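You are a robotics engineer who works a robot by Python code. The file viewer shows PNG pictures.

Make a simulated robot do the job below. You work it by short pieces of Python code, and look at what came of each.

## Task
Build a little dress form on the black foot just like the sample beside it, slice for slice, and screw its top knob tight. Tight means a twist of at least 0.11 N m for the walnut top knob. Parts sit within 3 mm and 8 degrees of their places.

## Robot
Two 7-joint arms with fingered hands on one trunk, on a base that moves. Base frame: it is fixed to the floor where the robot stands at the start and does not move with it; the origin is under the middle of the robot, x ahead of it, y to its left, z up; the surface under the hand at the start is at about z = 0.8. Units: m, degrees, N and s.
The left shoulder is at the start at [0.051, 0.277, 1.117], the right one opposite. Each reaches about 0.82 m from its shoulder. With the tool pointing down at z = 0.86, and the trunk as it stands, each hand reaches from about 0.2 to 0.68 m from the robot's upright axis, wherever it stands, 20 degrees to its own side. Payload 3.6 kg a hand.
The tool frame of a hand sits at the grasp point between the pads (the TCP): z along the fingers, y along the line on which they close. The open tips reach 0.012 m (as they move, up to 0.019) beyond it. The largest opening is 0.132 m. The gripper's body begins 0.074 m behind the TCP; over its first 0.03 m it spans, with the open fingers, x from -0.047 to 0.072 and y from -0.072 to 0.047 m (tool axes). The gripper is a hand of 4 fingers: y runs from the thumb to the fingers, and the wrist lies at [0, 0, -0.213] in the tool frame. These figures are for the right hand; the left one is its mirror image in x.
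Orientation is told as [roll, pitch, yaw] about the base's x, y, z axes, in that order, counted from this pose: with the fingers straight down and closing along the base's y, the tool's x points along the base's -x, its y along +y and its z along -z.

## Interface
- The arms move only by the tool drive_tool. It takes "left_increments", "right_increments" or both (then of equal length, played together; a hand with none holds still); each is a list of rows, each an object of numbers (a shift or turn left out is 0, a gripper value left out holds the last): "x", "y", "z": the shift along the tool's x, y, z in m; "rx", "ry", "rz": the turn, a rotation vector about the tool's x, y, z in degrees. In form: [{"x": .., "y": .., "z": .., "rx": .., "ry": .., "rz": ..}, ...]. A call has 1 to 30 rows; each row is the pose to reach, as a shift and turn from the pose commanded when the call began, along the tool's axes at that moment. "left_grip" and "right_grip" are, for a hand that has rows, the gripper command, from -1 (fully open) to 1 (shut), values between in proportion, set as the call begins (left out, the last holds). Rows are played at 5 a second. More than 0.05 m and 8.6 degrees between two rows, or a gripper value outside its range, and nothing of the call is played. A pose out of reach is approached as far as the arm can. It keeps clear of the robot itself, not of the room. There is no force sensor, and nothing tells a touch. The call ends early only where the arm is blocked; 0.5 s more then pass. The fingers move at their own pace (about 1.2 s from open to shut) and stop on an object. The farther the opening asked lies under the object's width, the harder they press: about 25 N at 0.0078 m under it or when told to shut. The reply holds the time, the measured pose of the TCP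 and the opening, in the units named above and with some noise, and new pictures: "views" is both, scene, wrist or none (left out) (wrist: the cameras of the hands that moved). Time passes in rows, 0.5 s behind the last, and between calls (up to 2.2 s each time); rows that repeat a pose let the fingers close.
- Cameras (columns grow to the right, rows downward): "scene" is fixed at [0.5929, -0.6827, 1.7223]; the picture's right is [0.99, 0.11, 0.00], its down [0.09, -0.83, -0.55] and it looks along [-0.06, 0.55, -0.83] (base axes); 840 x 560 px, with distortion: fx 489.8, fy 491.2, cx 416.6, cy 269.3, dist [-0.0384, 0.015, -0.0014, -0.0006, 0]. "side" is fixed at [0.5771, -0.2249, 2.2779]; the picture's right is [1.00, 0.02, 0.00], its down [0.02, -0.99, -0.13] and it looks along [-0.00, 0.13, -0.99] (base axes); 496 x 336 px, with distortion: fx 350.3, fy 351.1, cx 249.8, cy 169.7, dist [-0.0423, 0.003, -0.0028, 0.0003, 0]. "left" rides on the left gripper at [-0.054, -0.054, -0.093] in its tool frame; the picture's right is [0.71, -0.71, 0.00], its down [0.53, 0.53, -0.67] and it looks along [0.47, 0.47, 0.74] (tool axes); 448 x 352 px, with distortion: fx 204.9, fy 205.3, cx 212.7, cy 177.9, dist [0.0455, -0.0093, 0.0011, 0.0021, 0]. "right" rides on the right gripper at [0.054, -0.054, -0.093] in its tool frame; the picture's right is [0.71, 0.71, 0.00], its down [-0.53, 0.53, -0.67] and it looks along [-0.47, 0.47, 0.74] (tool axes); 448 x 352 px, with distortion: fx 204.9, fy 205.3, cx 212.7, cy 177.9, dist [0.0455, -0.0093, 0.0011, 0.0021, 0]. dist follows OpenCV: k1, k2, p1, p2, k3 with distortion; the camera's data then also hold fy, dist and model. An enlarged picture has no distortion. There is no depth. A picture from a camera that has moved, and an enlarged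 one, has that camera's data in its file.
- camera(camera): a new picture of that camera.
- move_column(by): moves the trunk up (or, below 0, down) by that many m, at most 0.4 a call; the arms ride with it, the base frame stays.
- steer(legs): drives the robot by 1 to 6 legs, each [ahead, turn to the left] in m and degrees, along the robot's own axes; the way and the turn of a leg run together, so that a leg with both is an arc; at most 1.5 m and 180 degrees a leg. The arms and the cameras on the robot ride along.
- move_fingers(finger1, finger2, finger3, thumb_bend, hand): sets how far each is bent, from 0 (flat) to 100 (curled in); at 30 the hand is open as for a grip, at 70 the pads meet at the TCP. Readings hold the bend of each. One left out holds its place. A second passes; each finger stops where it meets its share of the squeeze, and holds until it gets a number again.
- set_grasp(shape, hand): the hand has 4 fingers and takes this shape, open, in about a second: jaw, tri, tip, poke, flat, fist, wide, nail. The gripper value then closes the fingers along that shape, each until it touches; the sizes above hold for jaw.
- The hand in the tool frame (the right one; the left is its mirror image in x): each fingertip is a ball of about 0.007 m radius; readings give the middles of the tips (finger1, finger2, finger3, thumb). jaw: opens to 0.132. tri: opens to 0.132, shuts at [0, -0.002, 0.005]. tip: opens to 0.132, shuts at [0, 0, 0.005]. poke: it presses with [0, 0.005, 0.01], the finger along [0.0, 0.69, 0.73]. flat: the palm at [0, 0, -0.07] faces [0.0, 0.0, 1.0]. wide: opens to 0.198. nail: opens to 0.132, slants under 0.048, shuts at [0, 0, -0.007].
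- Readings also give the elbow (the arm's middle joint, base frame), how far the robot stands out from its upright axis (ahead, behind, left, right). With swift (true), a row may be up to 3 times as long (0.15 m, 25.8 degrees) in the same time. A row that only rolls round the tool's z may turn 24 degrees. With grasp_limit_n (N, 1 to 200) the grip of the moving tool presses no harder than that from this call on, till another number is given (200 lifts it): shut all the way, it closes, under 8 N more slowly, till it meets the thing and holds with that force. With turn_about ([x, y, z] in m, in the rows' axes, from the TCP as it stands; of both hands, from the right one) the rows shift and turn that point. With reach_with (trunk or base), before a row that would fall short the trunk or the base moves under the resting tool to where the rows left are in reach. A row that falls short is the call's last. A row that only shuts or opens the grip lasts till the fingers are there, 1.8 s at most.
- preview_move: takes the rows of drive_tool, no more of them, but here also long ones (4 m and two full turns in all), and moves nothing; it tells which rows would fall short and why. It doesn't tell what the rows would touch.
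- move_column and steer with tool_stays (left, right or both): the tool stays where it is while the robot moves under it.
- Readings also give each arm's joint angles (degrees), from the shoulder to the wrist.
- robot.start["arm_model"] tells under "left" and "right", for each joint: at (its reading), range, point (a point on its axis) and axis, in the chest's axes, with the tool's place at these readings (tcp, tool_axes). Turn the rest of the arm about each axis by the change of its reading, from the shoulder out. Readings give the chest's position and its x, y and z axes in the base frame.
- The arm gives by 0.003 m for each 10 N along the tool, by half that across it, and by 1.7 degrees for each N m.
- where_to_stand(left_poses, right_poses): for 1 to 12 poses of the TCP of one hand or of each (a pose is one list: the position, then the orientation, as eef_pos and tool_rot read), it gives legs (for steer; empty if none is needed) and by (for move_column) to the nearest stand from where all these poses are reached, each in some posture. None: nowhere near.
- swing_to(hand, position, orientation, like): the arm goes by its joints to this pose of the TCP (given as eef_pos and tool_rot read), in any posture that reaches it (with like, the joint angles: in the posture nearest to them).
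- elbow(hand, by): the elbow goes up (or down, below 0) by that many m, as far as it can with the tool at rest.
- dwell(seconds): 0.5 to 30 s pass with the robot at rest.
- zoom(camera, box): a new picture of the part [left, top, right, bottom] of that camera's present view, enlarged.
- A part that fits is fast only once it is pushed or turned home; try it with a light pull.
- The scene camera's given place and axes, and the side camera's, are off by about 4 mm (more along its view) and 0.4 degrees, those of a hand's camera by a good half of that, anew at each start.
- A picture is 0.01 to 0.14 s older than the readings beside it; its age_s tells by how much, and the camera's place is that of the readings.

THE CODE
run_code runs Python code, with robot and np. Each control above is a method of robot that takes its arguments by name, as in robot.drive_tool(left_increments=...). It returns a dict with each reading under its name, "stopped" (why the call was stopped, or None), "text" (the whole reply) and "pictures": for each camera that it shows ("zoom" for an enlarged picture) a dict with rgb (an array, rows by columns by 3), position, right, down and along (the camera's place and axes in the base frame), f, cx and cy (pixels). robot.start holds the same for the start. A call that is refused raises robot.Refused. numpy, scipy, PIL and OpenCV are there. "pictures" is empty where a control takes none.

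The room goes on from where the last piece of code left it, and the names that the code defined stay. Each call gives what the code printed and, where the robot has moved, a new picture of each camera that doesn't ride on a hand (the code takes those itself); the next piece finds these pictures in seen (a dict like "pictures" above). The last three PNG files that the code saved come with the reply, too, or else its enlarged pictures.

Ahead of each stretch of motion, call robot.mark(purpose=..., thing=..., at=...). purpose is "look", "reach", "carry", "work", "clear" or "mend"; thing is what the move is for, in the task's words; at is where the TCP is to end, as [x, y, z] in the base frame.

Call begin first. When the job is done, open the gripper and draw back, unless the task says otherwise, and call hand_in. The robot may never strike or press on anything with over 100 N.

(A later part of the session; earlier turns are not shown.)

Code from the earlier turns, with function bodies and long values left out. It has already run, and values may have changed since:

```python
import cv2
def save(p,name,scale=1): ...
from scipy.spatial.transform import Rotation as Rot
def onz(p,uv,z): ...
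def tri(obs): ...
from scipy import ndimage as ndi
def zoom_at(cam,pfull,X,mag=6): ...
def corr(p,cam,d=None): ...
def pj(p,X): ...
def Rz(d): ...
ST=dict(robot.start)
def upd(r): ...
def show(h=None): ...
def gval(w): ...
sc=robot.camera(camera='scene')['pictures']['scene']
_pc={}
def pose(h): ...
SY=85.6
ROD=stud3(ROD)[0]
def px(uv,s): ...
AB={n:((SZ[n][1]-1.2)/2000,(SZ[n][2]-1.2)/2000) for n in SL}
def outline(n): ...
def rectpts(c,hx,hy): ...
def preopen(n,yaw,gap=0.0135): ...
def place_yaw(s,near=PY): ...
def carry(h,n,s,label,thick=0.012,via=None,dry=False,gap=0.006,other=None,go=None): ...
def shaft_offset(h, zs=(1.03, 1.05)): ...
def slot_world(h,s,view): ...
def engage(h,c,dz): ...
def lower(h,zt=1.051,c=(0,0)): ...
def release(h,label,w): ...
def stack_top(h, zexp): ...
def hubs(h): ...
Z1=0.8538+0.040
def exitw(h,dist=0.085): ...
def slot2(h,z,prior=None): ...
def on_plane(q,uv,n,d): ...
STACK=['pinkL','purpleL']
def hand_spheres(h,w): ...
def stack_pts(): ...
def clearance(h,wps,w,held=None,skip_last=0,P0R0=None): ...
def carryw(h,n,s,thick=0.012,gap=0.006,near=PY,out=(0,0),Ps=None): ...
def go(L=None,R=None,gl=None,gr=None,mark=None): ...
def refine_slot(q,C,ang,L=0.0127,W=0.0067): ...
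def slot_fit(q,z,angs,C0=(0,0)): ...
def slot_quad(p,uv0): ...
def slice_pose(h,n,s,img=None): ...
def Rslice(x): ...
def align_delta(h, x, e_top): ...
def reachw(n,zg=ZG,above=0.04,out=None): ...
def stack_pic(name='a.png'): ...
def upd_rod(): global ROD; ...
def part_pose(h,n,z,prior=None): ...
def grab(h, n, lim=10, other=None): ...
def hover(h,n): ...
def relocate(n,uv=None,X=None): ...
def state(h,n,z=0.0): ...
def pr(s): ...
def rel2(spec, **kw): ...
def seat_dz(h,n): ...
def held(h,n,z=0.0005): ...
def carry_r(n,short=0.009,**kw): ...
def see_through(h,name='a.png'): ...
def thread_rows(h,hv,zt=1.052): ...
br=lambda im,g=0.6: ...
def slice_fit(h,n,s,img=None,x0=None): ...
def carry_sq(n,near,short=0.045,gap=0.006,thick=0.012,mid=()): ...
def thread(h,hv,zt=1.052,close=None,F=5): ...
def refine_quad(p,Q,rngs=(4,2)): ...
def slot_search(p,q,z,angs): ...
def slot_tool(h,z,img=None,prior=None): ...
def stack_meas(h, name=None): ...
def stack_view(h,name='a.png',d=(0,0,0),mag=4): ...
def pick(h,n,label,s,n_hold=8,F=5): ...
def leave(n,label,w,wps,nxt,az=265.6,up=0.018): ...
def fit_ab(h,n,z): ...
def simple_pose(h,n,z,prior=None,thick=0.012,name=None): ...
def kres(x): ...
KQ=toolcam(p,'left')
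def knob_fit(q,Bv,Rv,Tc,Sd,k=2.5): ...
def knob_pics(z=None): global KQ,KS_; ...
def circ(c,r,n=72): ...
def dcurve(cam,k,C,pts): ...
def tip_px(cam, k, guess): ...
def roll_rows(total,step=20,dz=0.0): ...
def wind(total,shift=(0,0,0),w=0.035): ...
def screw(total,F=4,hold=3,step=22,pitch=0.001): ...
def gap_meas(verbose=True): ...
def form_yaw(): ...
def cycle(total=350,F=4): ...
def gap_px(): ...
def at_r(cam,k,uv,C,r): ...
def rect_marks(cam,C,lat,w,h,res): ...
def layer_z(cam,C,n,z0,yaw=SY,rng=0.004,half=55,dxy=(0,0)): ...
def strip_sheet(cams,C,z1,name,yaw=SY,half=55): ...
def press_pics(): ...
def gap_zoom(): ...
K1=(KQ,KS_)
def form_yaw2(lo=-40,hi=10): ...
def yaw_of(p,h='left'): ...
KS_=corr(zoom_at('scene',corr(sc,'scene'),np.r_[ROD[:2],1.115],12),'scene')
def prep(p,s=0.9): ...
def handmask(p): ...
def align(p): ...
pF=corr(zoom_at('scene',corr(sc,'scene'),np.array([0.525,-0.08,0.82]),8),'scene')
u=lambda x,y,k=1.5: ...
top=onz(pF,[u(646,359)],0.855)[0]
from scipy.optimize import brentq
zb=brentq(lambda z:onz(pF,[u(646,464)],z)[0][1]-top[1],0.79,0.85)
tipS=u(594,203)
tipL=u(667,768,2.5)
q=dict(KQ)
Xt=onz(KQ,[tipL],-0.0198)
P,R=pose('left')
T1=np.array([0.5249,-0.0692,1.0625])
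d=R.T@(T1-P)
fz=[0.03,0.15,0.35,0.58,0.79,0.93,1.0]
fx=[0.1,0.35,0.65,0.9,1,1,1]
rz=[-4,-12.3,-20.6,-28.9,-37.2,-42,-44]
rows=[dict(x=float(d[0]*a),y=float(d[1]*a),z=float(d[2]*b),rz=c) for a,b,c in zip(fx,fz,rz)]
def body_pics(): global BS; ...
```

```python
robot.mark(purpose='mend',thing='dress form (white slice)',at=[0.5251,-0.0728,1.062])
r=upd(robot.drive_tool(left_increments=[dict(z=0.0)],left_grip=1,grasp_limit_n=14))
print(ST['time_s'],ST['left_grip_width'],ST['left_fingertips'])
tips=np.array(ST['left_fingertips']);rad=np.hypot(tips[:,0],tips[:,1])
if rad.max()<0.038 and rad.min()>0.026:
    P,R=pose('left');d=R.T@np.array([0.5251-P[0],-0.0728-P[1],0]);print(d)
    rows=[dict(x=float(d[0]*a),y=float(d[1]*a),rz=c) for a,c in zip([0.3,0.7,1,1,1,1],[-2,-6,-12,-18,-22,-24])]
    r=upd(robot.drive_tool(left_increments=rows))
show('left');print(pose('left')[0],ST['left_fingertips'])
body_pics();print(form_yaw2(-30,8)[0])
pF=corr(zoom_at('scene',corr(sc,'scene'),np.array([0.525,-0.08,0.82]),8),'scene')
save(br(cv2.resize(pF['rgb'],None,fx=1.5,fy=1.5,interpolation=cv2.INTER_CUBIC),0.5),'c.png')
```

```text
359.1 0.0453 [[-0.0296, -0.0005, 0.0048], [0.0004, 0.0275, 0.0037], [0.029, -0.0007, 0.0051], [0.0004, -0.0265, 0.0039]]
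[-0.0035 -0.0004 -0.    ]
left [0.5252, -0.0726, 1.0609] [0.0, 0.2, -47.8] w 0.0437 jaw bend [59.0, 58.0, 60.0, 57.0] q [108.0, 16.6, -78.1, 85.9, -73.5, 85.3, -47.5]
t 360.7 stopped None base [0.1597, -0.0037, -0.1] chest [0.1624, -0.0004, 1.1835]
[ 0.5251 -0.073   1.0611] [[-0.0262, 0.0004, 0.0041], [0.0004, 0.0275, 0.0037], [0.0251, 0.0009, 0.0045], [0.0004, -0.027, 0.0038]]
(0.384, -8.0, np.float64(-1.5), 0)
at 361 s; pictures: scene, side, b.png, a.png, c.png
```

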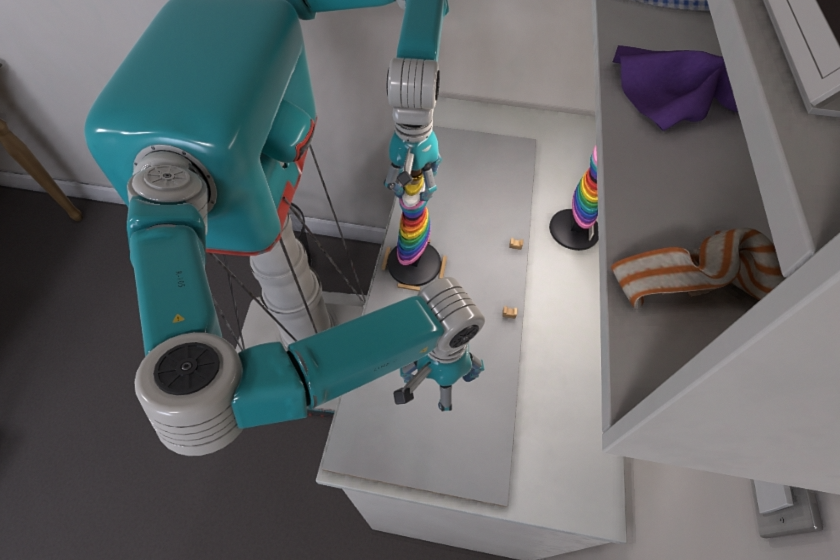

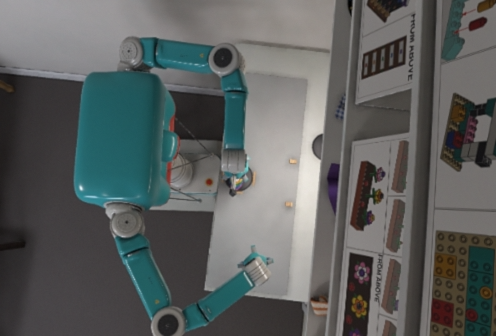

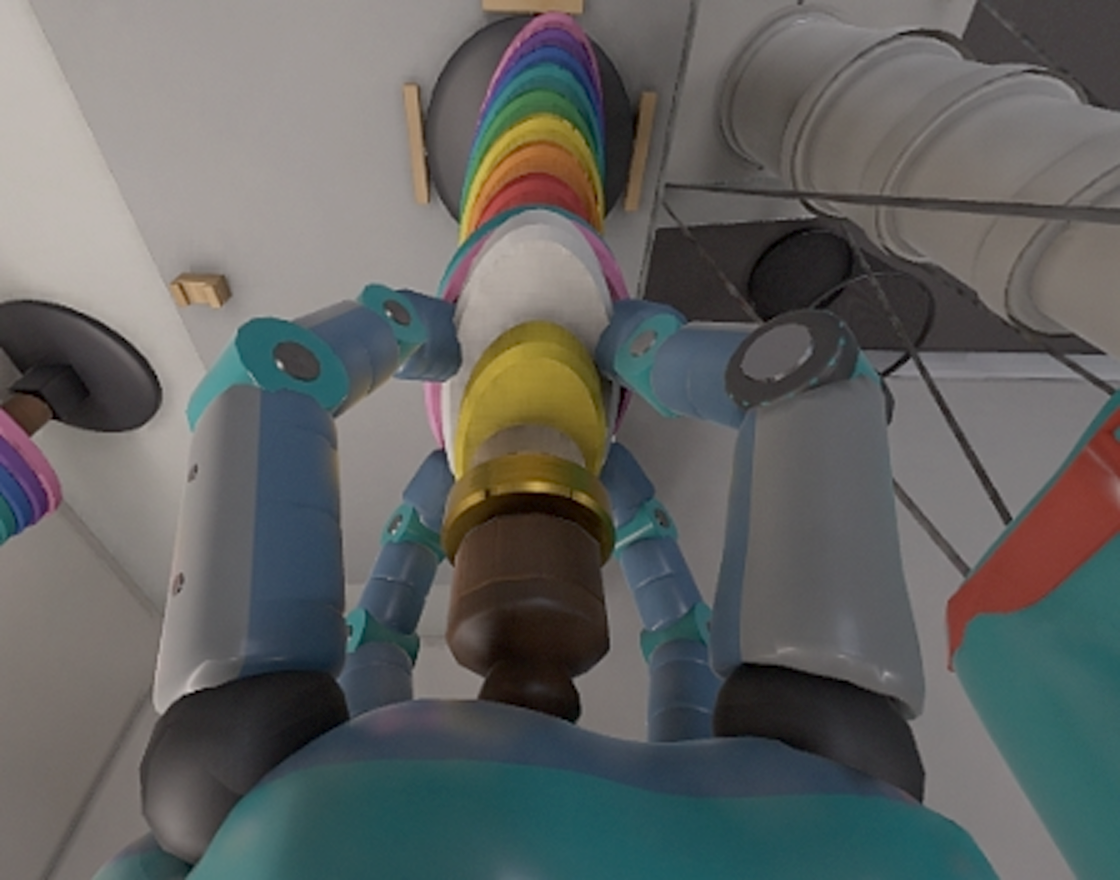

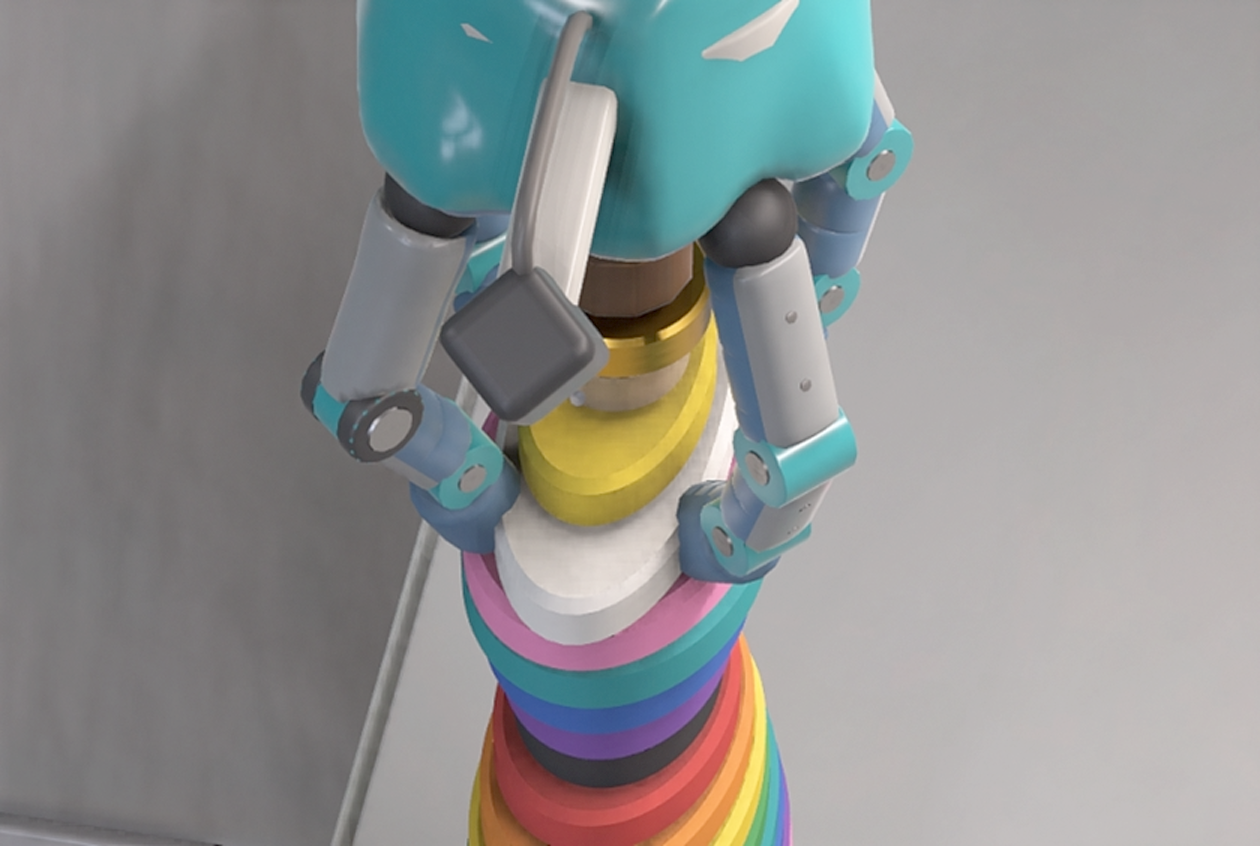

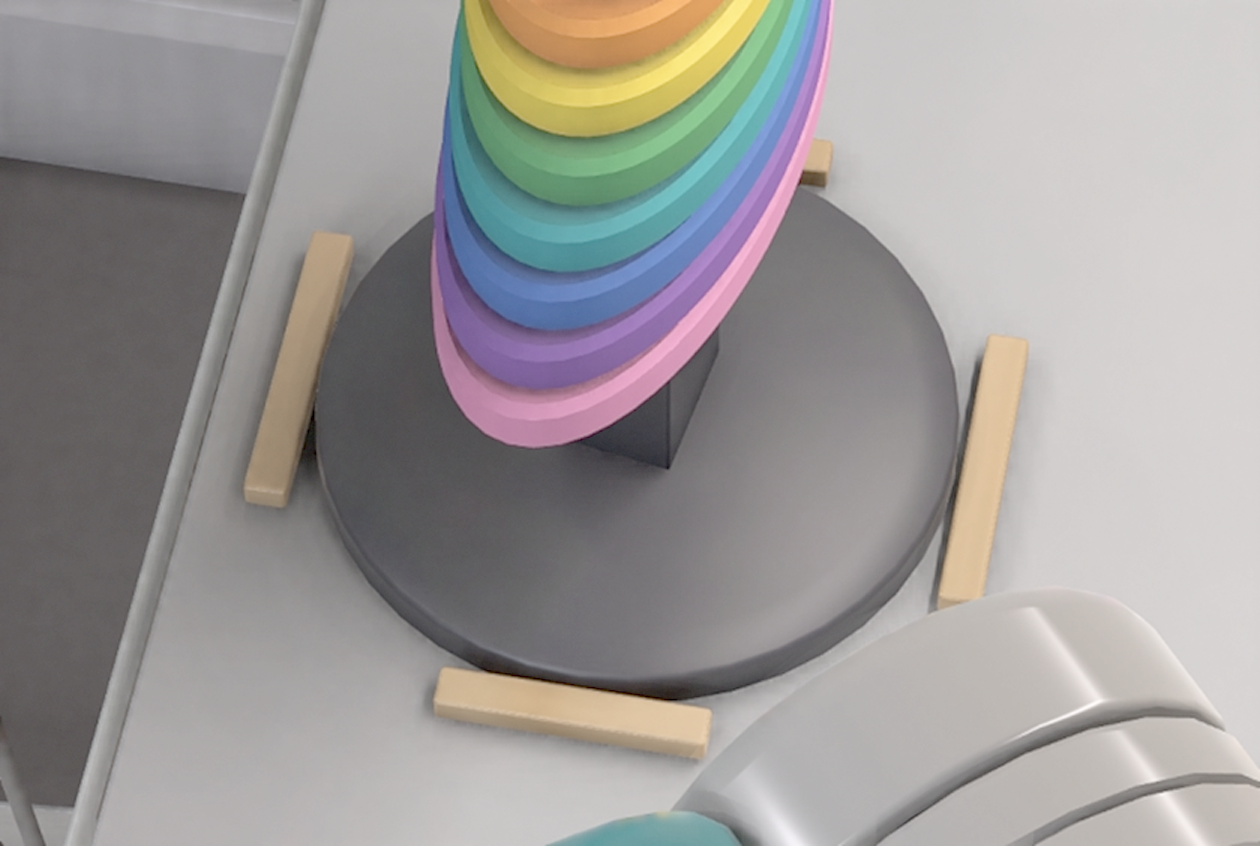

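```python
B=onz(pF,[u(668,466),u(719,351)],0.8211);d2=B[1]-B[0];an=np.arctan2(d2[1],d2[0]);print('foot yaw',np.degrees(an),np.linalg.norm(d2))
c=(B[0]+B[1])/2+0.0112*np.array([-np.sin(an),np.cos(an),0]);print('centre',c)
print(np.round(yaw_of(robot.camera(camera='left')['pictures']['left']),2))
def layer_fit(p,n,z,t0=105,t1=255,c0=(0.5245,-0.073),rng=(-14,14),inset=0.0):
    f=np.log(ndi.gaussian_filter(p['rgb'].astype(float),(1,1,0))+15)
    G=np.sqrt(np.minimum(np.sqrt((np.gradient(f,axis=0)**2+np.gradient(f,axis=1)**2).sum(2)),0.15));a,b=AB[n];t=np.linspace(np.radians(t0),np.radians(t1),60);best=(-1,)
    for an in np.arange(rng[0],rng[1]+.1,0.5):
        E=np.c_[(a-inset)*np.cos(t),(b-inset)*np.sin(t),0*t]@Rz(SY+an).T
        for dx in np.arange(-0.003,0.0031,0.0005):
            for dy in np.arange(-0.003,0.0031,0.0005):
                U=pj(p,E+[c0[0]+dx,c0[1]+dy,z]);s_=ndi.map_coordinates(G,[U[:,1],U[:,0]],order=1).mean()
                if s_>best[0]: best=(round(float(s_),3),float(an),round(float(dx*1000),1),round(float(dy*1000),1))
    return best
def all_layers(names=None):
    out={}
    for i,n in enumerate(STACK[:15]):
        if names and n not in names: continue
        z=Z1+i*(0.012-0.00012)+0.001
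        p=corr(zoom_at('scene',corr(sc,'scene'),np.array([0.525,-0.09,z]),7),'scene')
        out[n]=layer_fit(p,n,z);print(n,out[n])
    return out
_=all_layers(['pinkL','blueL','green','orange','tealS','white','yellowS'])
```

```text
foot yaw 75.40529385897169 0.02737668354647076
centre [ 0.5247 -0.0742  0.8211]
[ 525.07  -73.35 1061.3     0.07    0.25  -47.83]
pinkL (0.383, -7.0, -1.0, 0.0)
blueL (0.369, -9.0, 0.5, -1.0)
green (0.364, -6.0, 0.5, 0.0)
orange (0.349, 2.5, -1.5, -0.5)
tealS (0.343, -3.5, 0.5, 0.0)
white (0.351, -3.5, 1.5, 1.5)
yellowS (0.386, -2.0, 0.0, 2.0)
at 361 s; pictures: 1440_zoom.png, 1441_zoom.png, 1442_zoom.png
```

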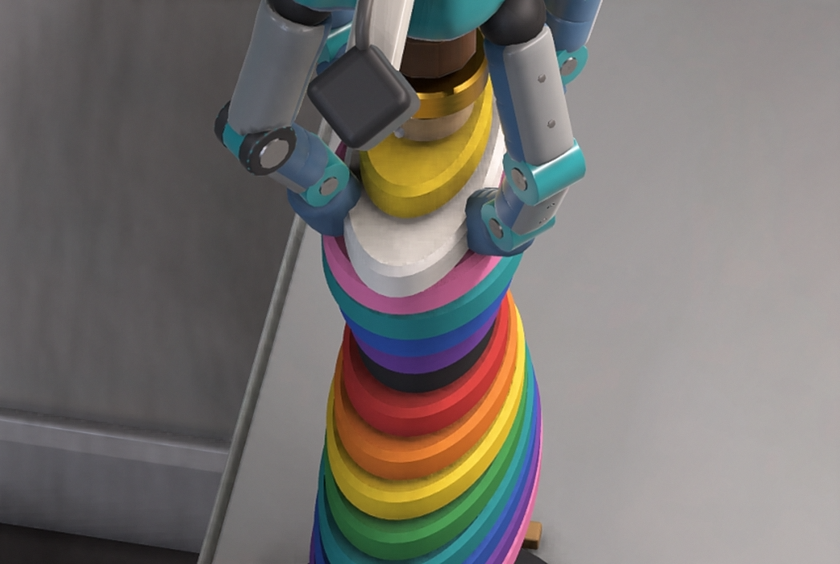

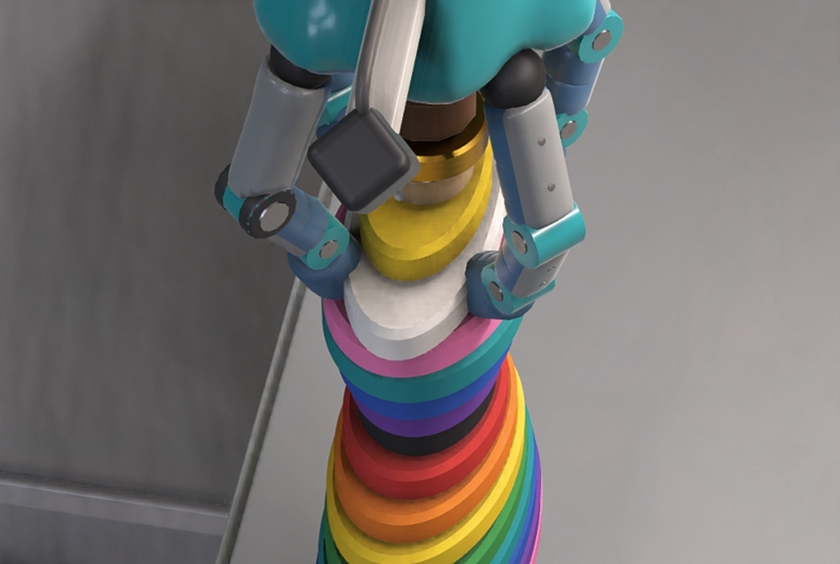

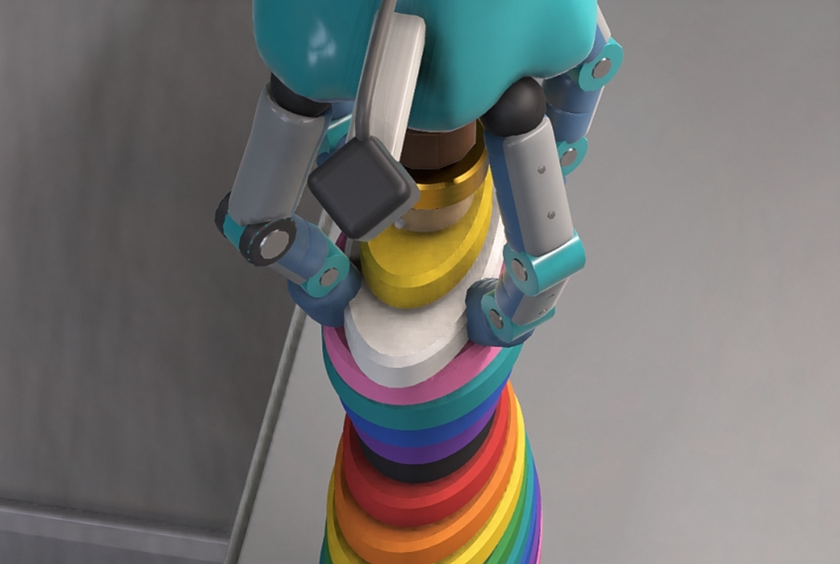

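```python
robot.mark(purpose='mend',thing='dress form (white slice)',at=[0.525,-0.074,1.061])
P,R=pose('left');d=R.T@np.array([0.0,-0.0008,0])
r=upd(robot.drive_tool(left_increments=[dict(x=float(d[0]*a),y=float(d[1]*a),rz=c) for a,c in zip([0.3,0.7,1],[-3,-8,-11])],views='wrist'))
W6=r['pictures']['left']
show('left');print(pose('left')[0],ST['left_fingertips'],np.round(yaw_of(W6),2))
print(form_yaw2(-15,8)[0]);body_pics()
pF=corr(zoom_at('scene',corr(sc,'scene'),np.array([0.525,-0.08,0.82]),8),'scene')
save(br(cv2.resize(pF['rgb'],None,fx=1.5,fy=1.5,interpolation=cv2.INTER_CUBIC),0.5),'c.png')
```

```text
left [0.5249, -0.074, 1.062] [0.1, 0.2, -36.8] w 0.0435 jaw bend [59.0, 58.0, 60.0, 57.0] q [108.7, 16.6, -79.0, 85.9, -72.8, 84.5, -36.5]
t 361.6 stopped None base [0.1597, -0.0037, -0.1] chest [0.1625, -0.0005, 1.1835]
[ 0.5249 -0.0741  1.0617] [[-0.0262, 0.0004, 0.0041], [0.0004, 0.0275, 0.0037], [0.0251, 0.0009, 0.0045], [0.0001, -0.0269, 0.004]] [ 524.88  -74.15 1061.49   -0.02    0.11  -36.67]
(0.387, 2.0, np.float64(-0.5), 0)
at 362 s; pictures: scene, side, b.png, a.png, c.png
```

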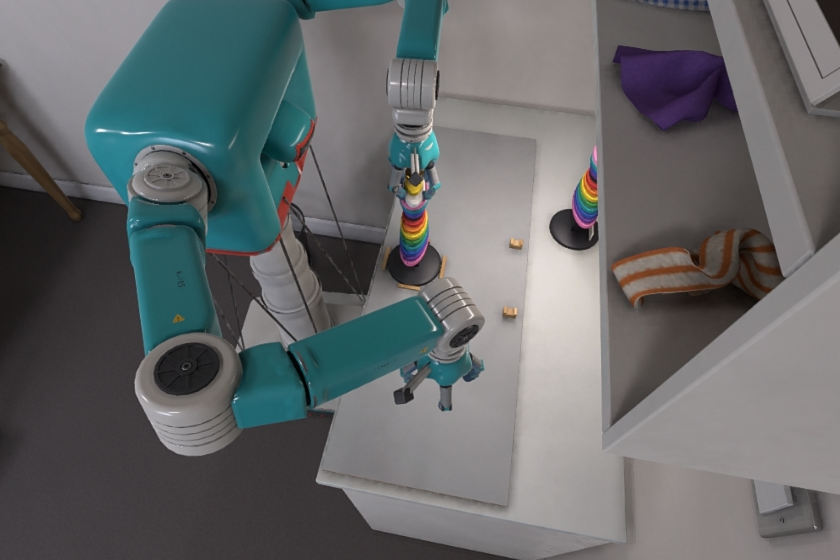

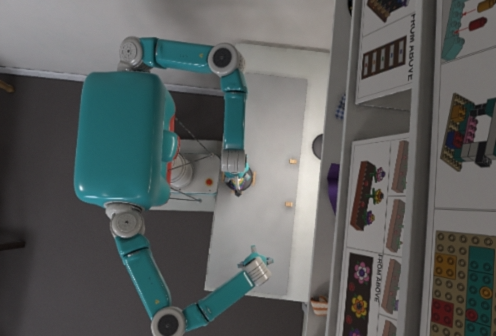

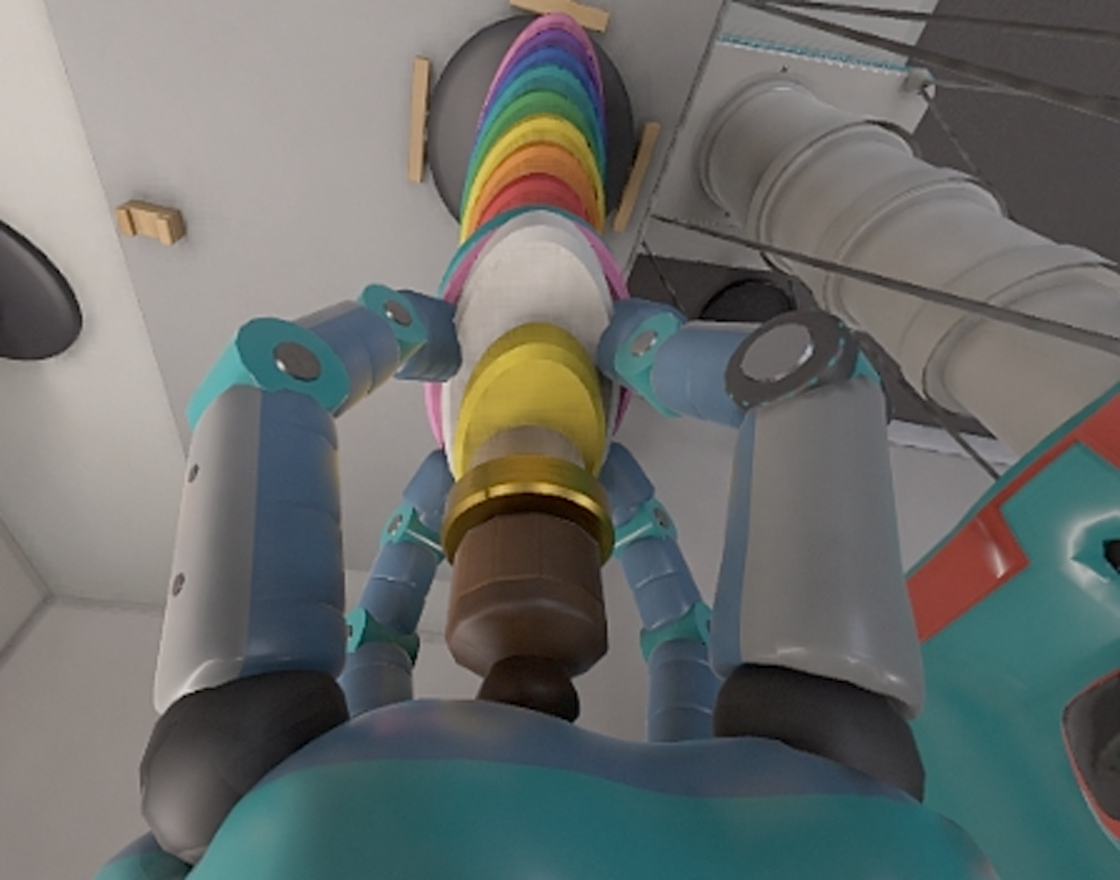

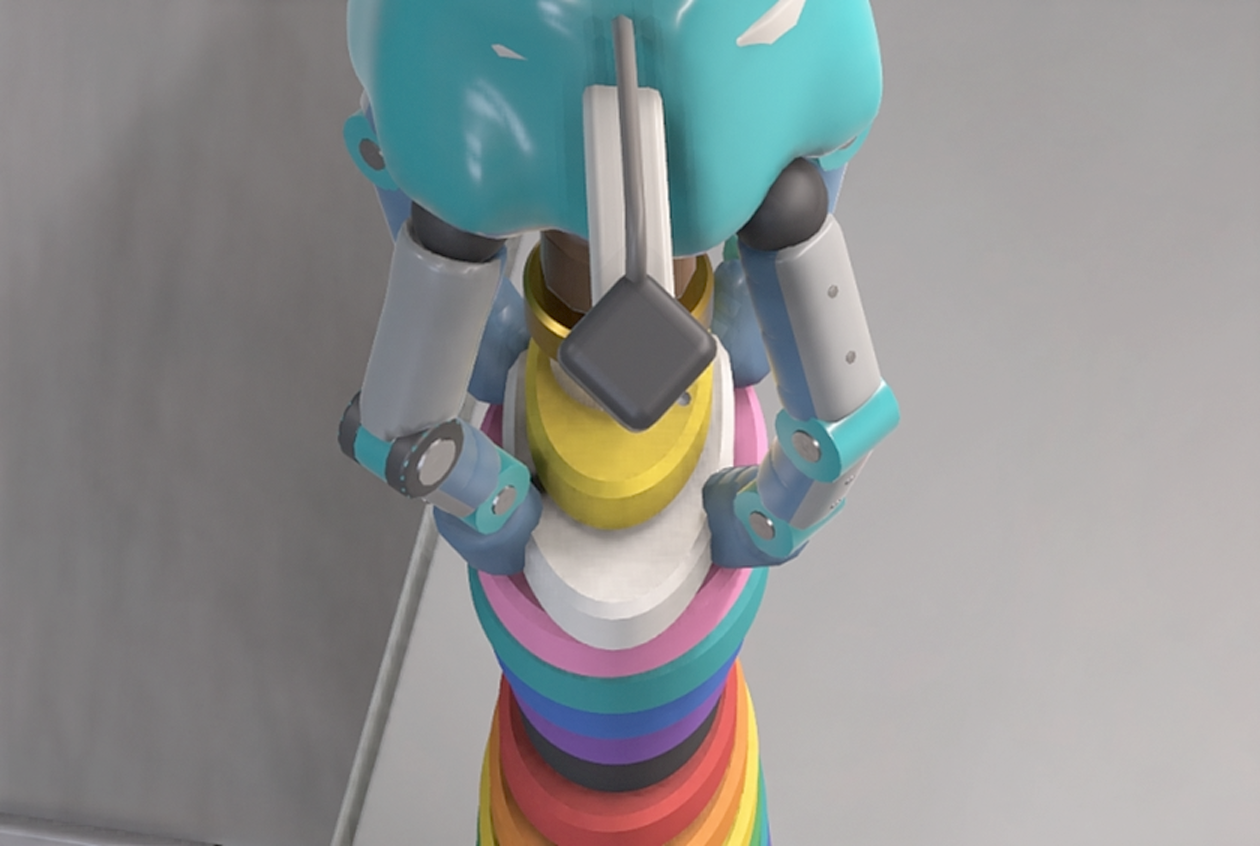

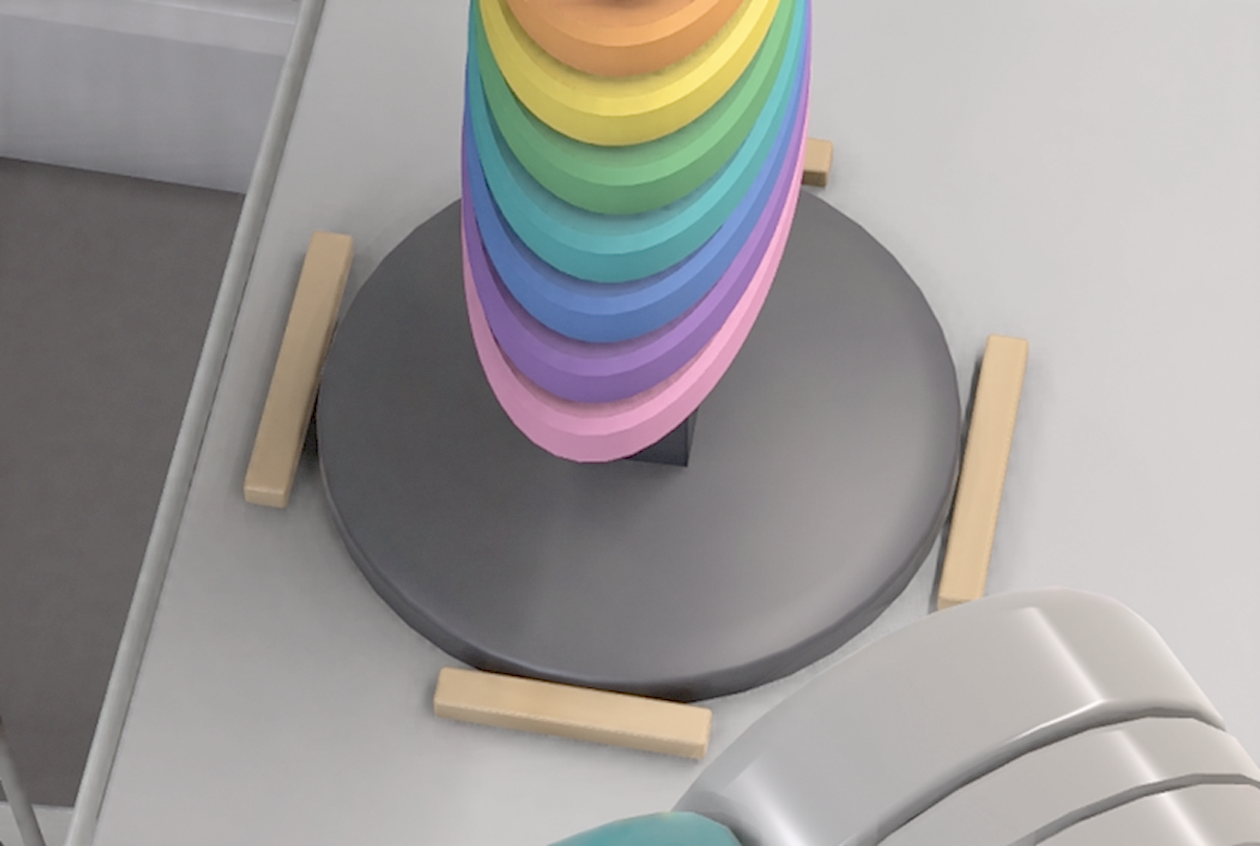

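```python
robot.mark(purpose='reach',thing='walnut top knob',at=[0.525,-0.0741,1.1135])
r=upd(robot.drive_tool(left_increments=[dict(z=0.0),dict(z=-0.002),dict(z=-0.012),dict(z=-0.028),dict(z=-0.043),dict(z=-0.0512)],left_grip=gval(0.058),views='wrist'))
W7=r['pictures']['left']
show('left');print(pose('left')[0],np.round(yaw_of(W7),2))
knob_pics();print(gap_px(),form_yaw2(-15,8)[0])
pF=corr(zoom_at('scene',corr(sc,'scene'),np.array([0.525,-0.08,0.82]),8),'scene')
save(br(cv2.resize(pF['rgb'],None,fx=1.5,fy=1.5,interpolation=cv2.INTER_CUBIC),0.5),'c.png')
```

```text
left [0.5256, -0.0744, 1.1132] [0.0, 0.2, -36.1] w 0.0578 jaw bend [52.0, 52.0, 52.0, 52.0] q [112.7, 17.8, -75.3, 82.7, -68.8, 89.5, -37.9]
t 364.1 stopped None base [0.1597, -0.0037, -0.1] chest [0.1624, -0.0006, 1.1835]
[ 0.5256 -0.0739  1.1136] [ 525.66  -73.34 1113.95    0.08    0.19  -36.29]
(203.9, 263.8, 59.9) (0.387, 2.5, np.float64(-1.0), 0)
at 364 s; pictures: scene, side, b.png, a.png, c.png
```

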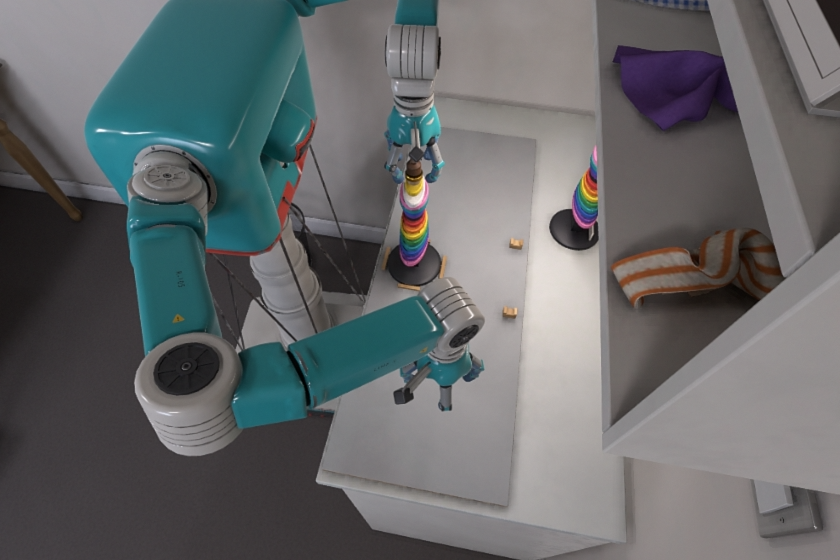

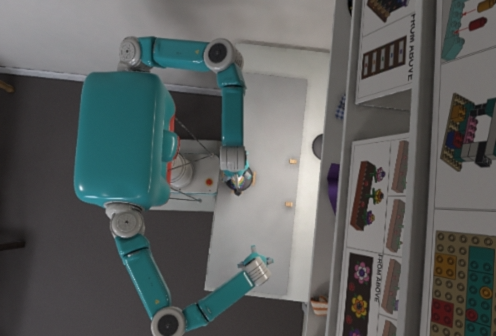

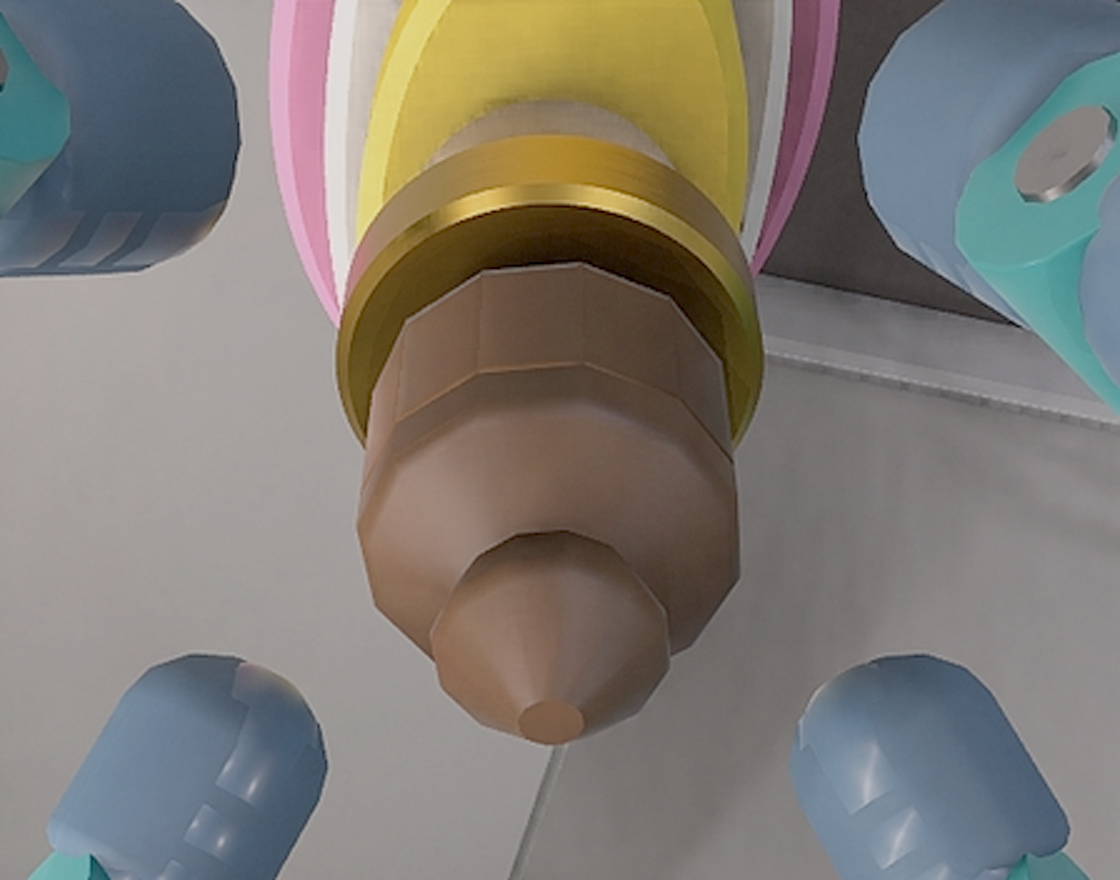

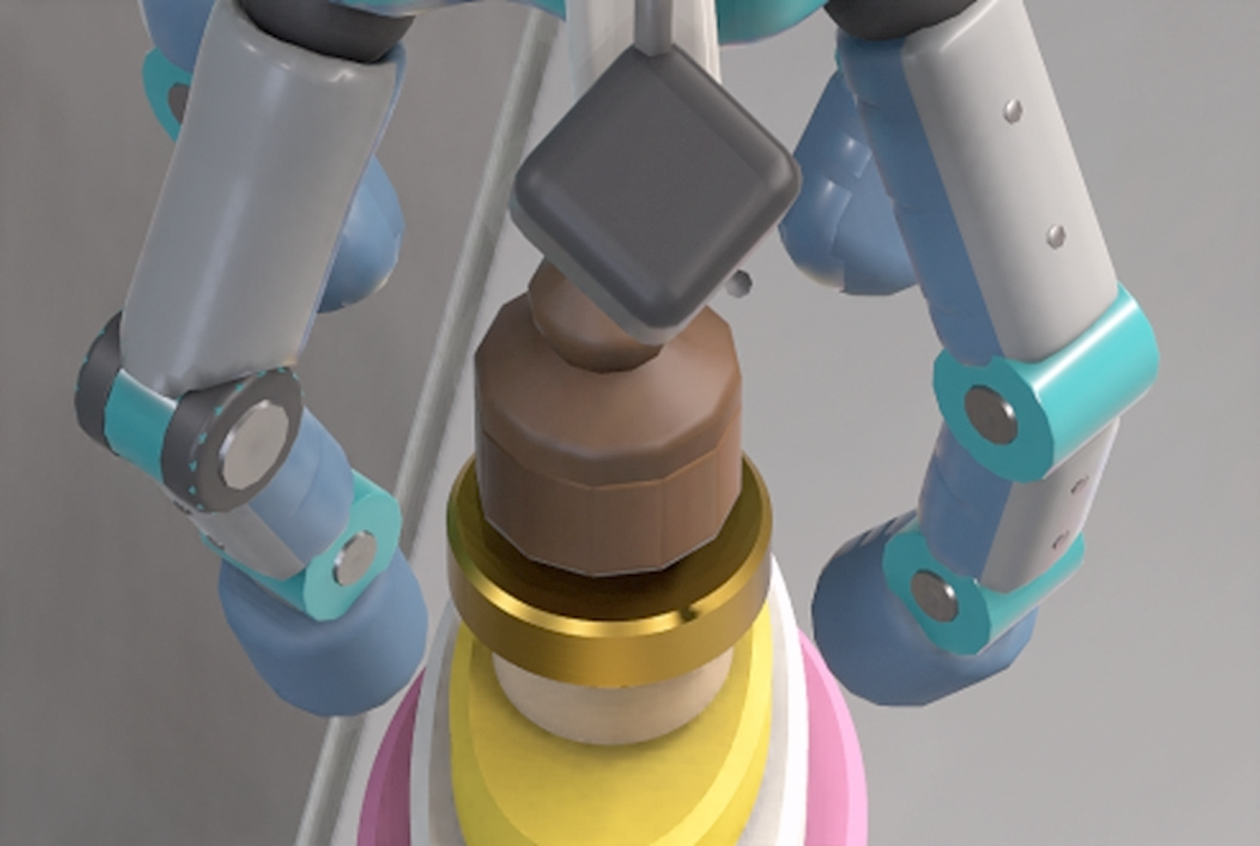

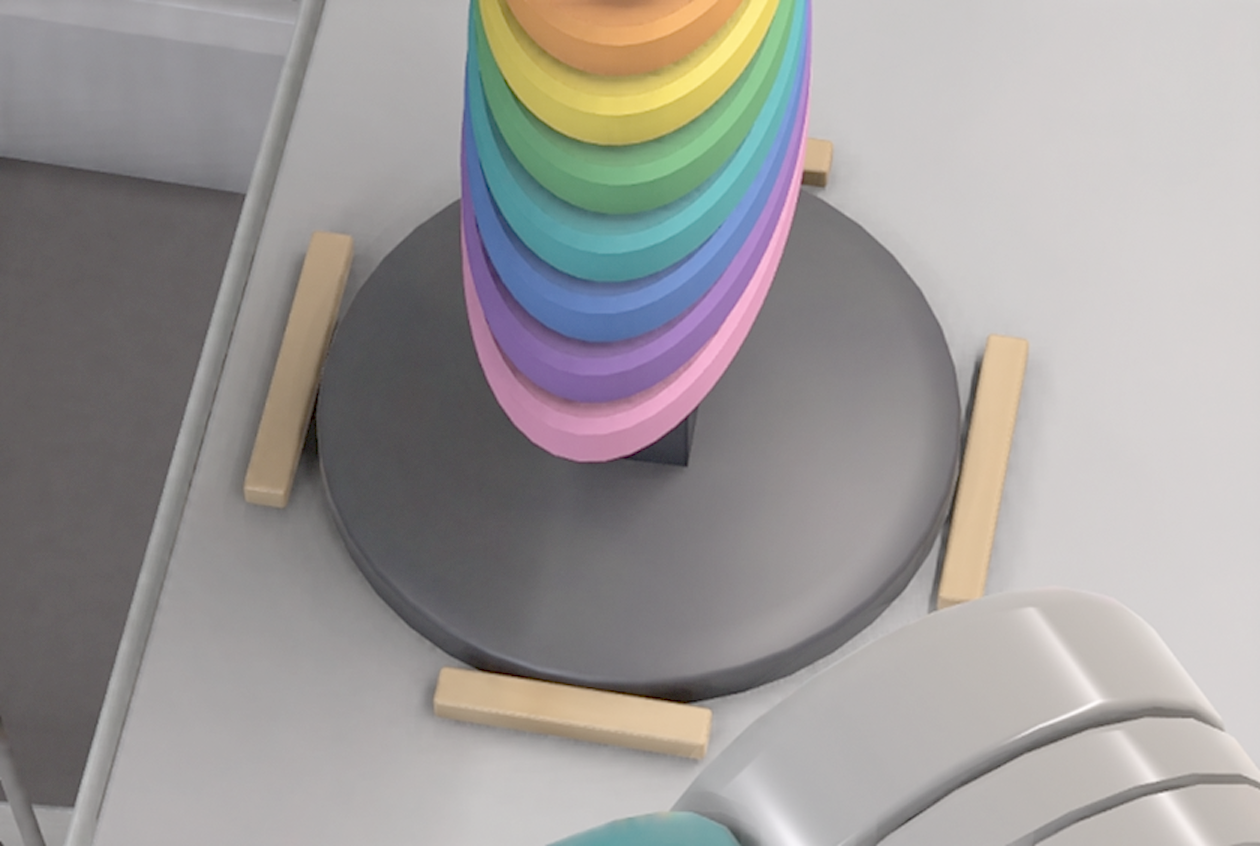

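```python
K5=(KQ,KS_)
robot.mark(purpose='work',thing='walnut top knob',at=[0.5256,-0.0741,1.112])
P,R=pose('left');d=R.T@np.array([0.0001,-0.0004,-0.0003])
rows=[dict(x=float(d[0]*a),y=float(d[1]*a),z=float(d[2]*a),rz=10*a) for a in (0.15,0.4,0.65,0.85,0.95,1,1)]
r=upd(robot.drive_tool(left_increments=rows,left_grip=1,grasp_limit_n=16,views='wrist'));W8=r['pictures']['left']
print(ST['time_s'],ST['left_grip_width'],ST['left_fingertips'],ST['left_eef_pos'],ST['left_tool_rot'],np.round(yaw_of(W8),2))
knob_pics();print(gap_px())
```

```text
366.6 0.0219 [[-0.0139, 0.0, 0.0042], [-0.0001, 0.0176, 0.0048], [0.0182, 0.0001, 0.0044], [-0.0001, -0.0142, 0.0032]] [0.5251, -0.0753, 1.1121] [0.2, 0.1, -46.3] [ 525.65  -74.76 1112.14    0.15    0.11  -46.2 ]
(237.2, 304.1, 66.9)
at 367 s; pictures: scene, side, b.png, a.png
```

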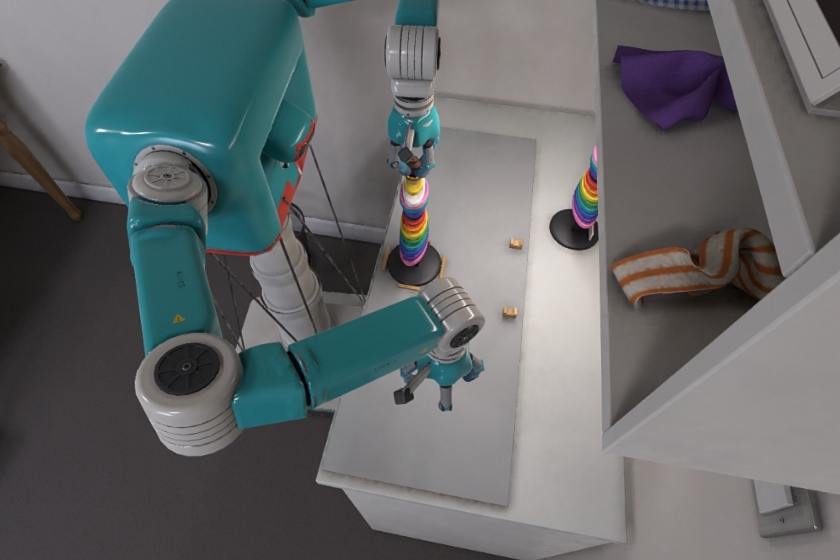

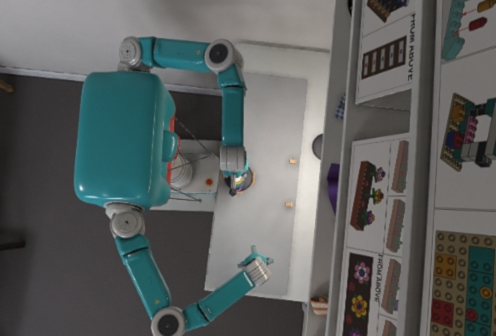

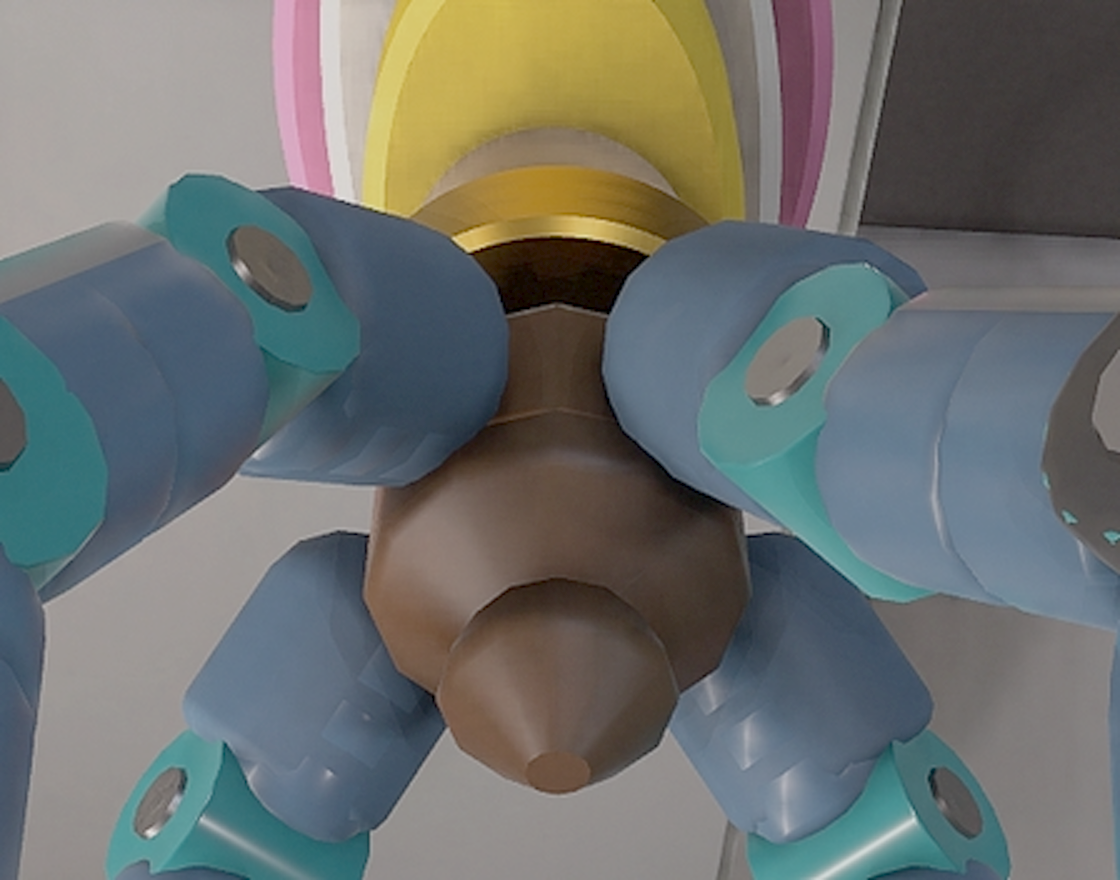

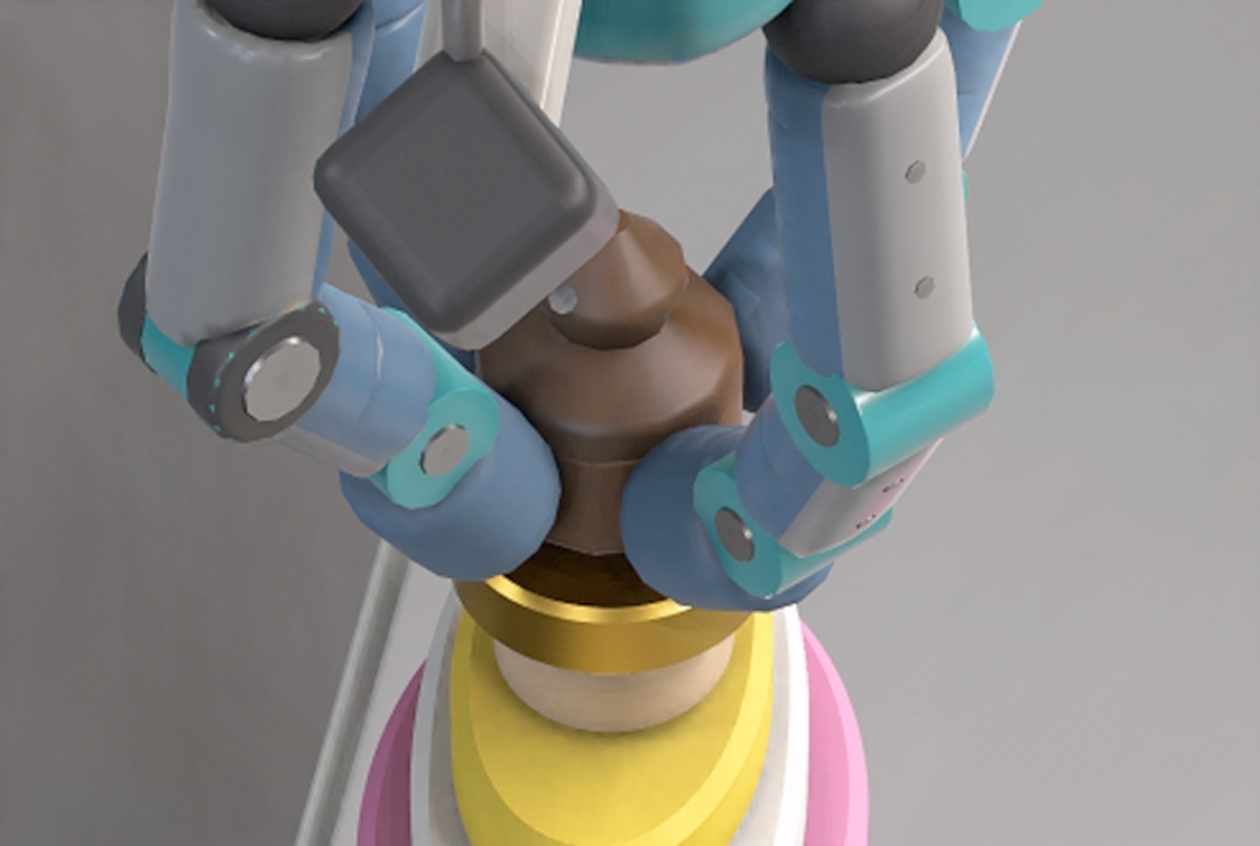

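```python
K6=(KQ,KS_)
robot.mark(purpose='work',thing='walnut top knob',at=[0.5255,-0.0765,1.1105])
P,R=pose('left');d=R.T@np.array([0.0,-0.0018,-0.0018])
rows=[dict(x=float(d[0]*a),y=float(d[1]*a),z=float(d[2]*a),rz=c) for a,c in ((0.5,2),(1,6),(1,10),(1,14),(1,17),(1,18))]
r=upd(robot.drive_tool(left_increments=rows,views='wrist'));W9=r['pictures']['left']
print(ST['time_s'],ST['left_grip_width'],ST['left_fingertips'],ST['left_eef_pos'],ST['left_tool_rot'],np.round(yaw_of(W9),2),'cmd yaw -64')
knob_pics();print(gap_px(),form_yaw2(-15,8)[0]);print(np.round(yaw_of(robot.camera(camera='left')['pictures']['left']),2))
```

```text
368.2 0.0221 [[-0.0139, 0.0, 0.0042], [-0.0001, 0.0173, 0.0035], [0.0178, 0.0005, 0.0047], [0.0004, -0.0156, 0.0033]] [0.5252, -0.075, 1.113] [0.0, 0.2, -63.9] [ 524.83  -76.57 1112.42    0.04    0.41  -64.  ] cmd yaw -64
(232.9, 304.5, 71.6) (0.387, -0.25, np.float64(-1.0), 0)
[ 524.83  -76.57 1112.42    0.04    0.41  -64.  ]
at 368 s; pictures: scene, side, b.png, a.png
```

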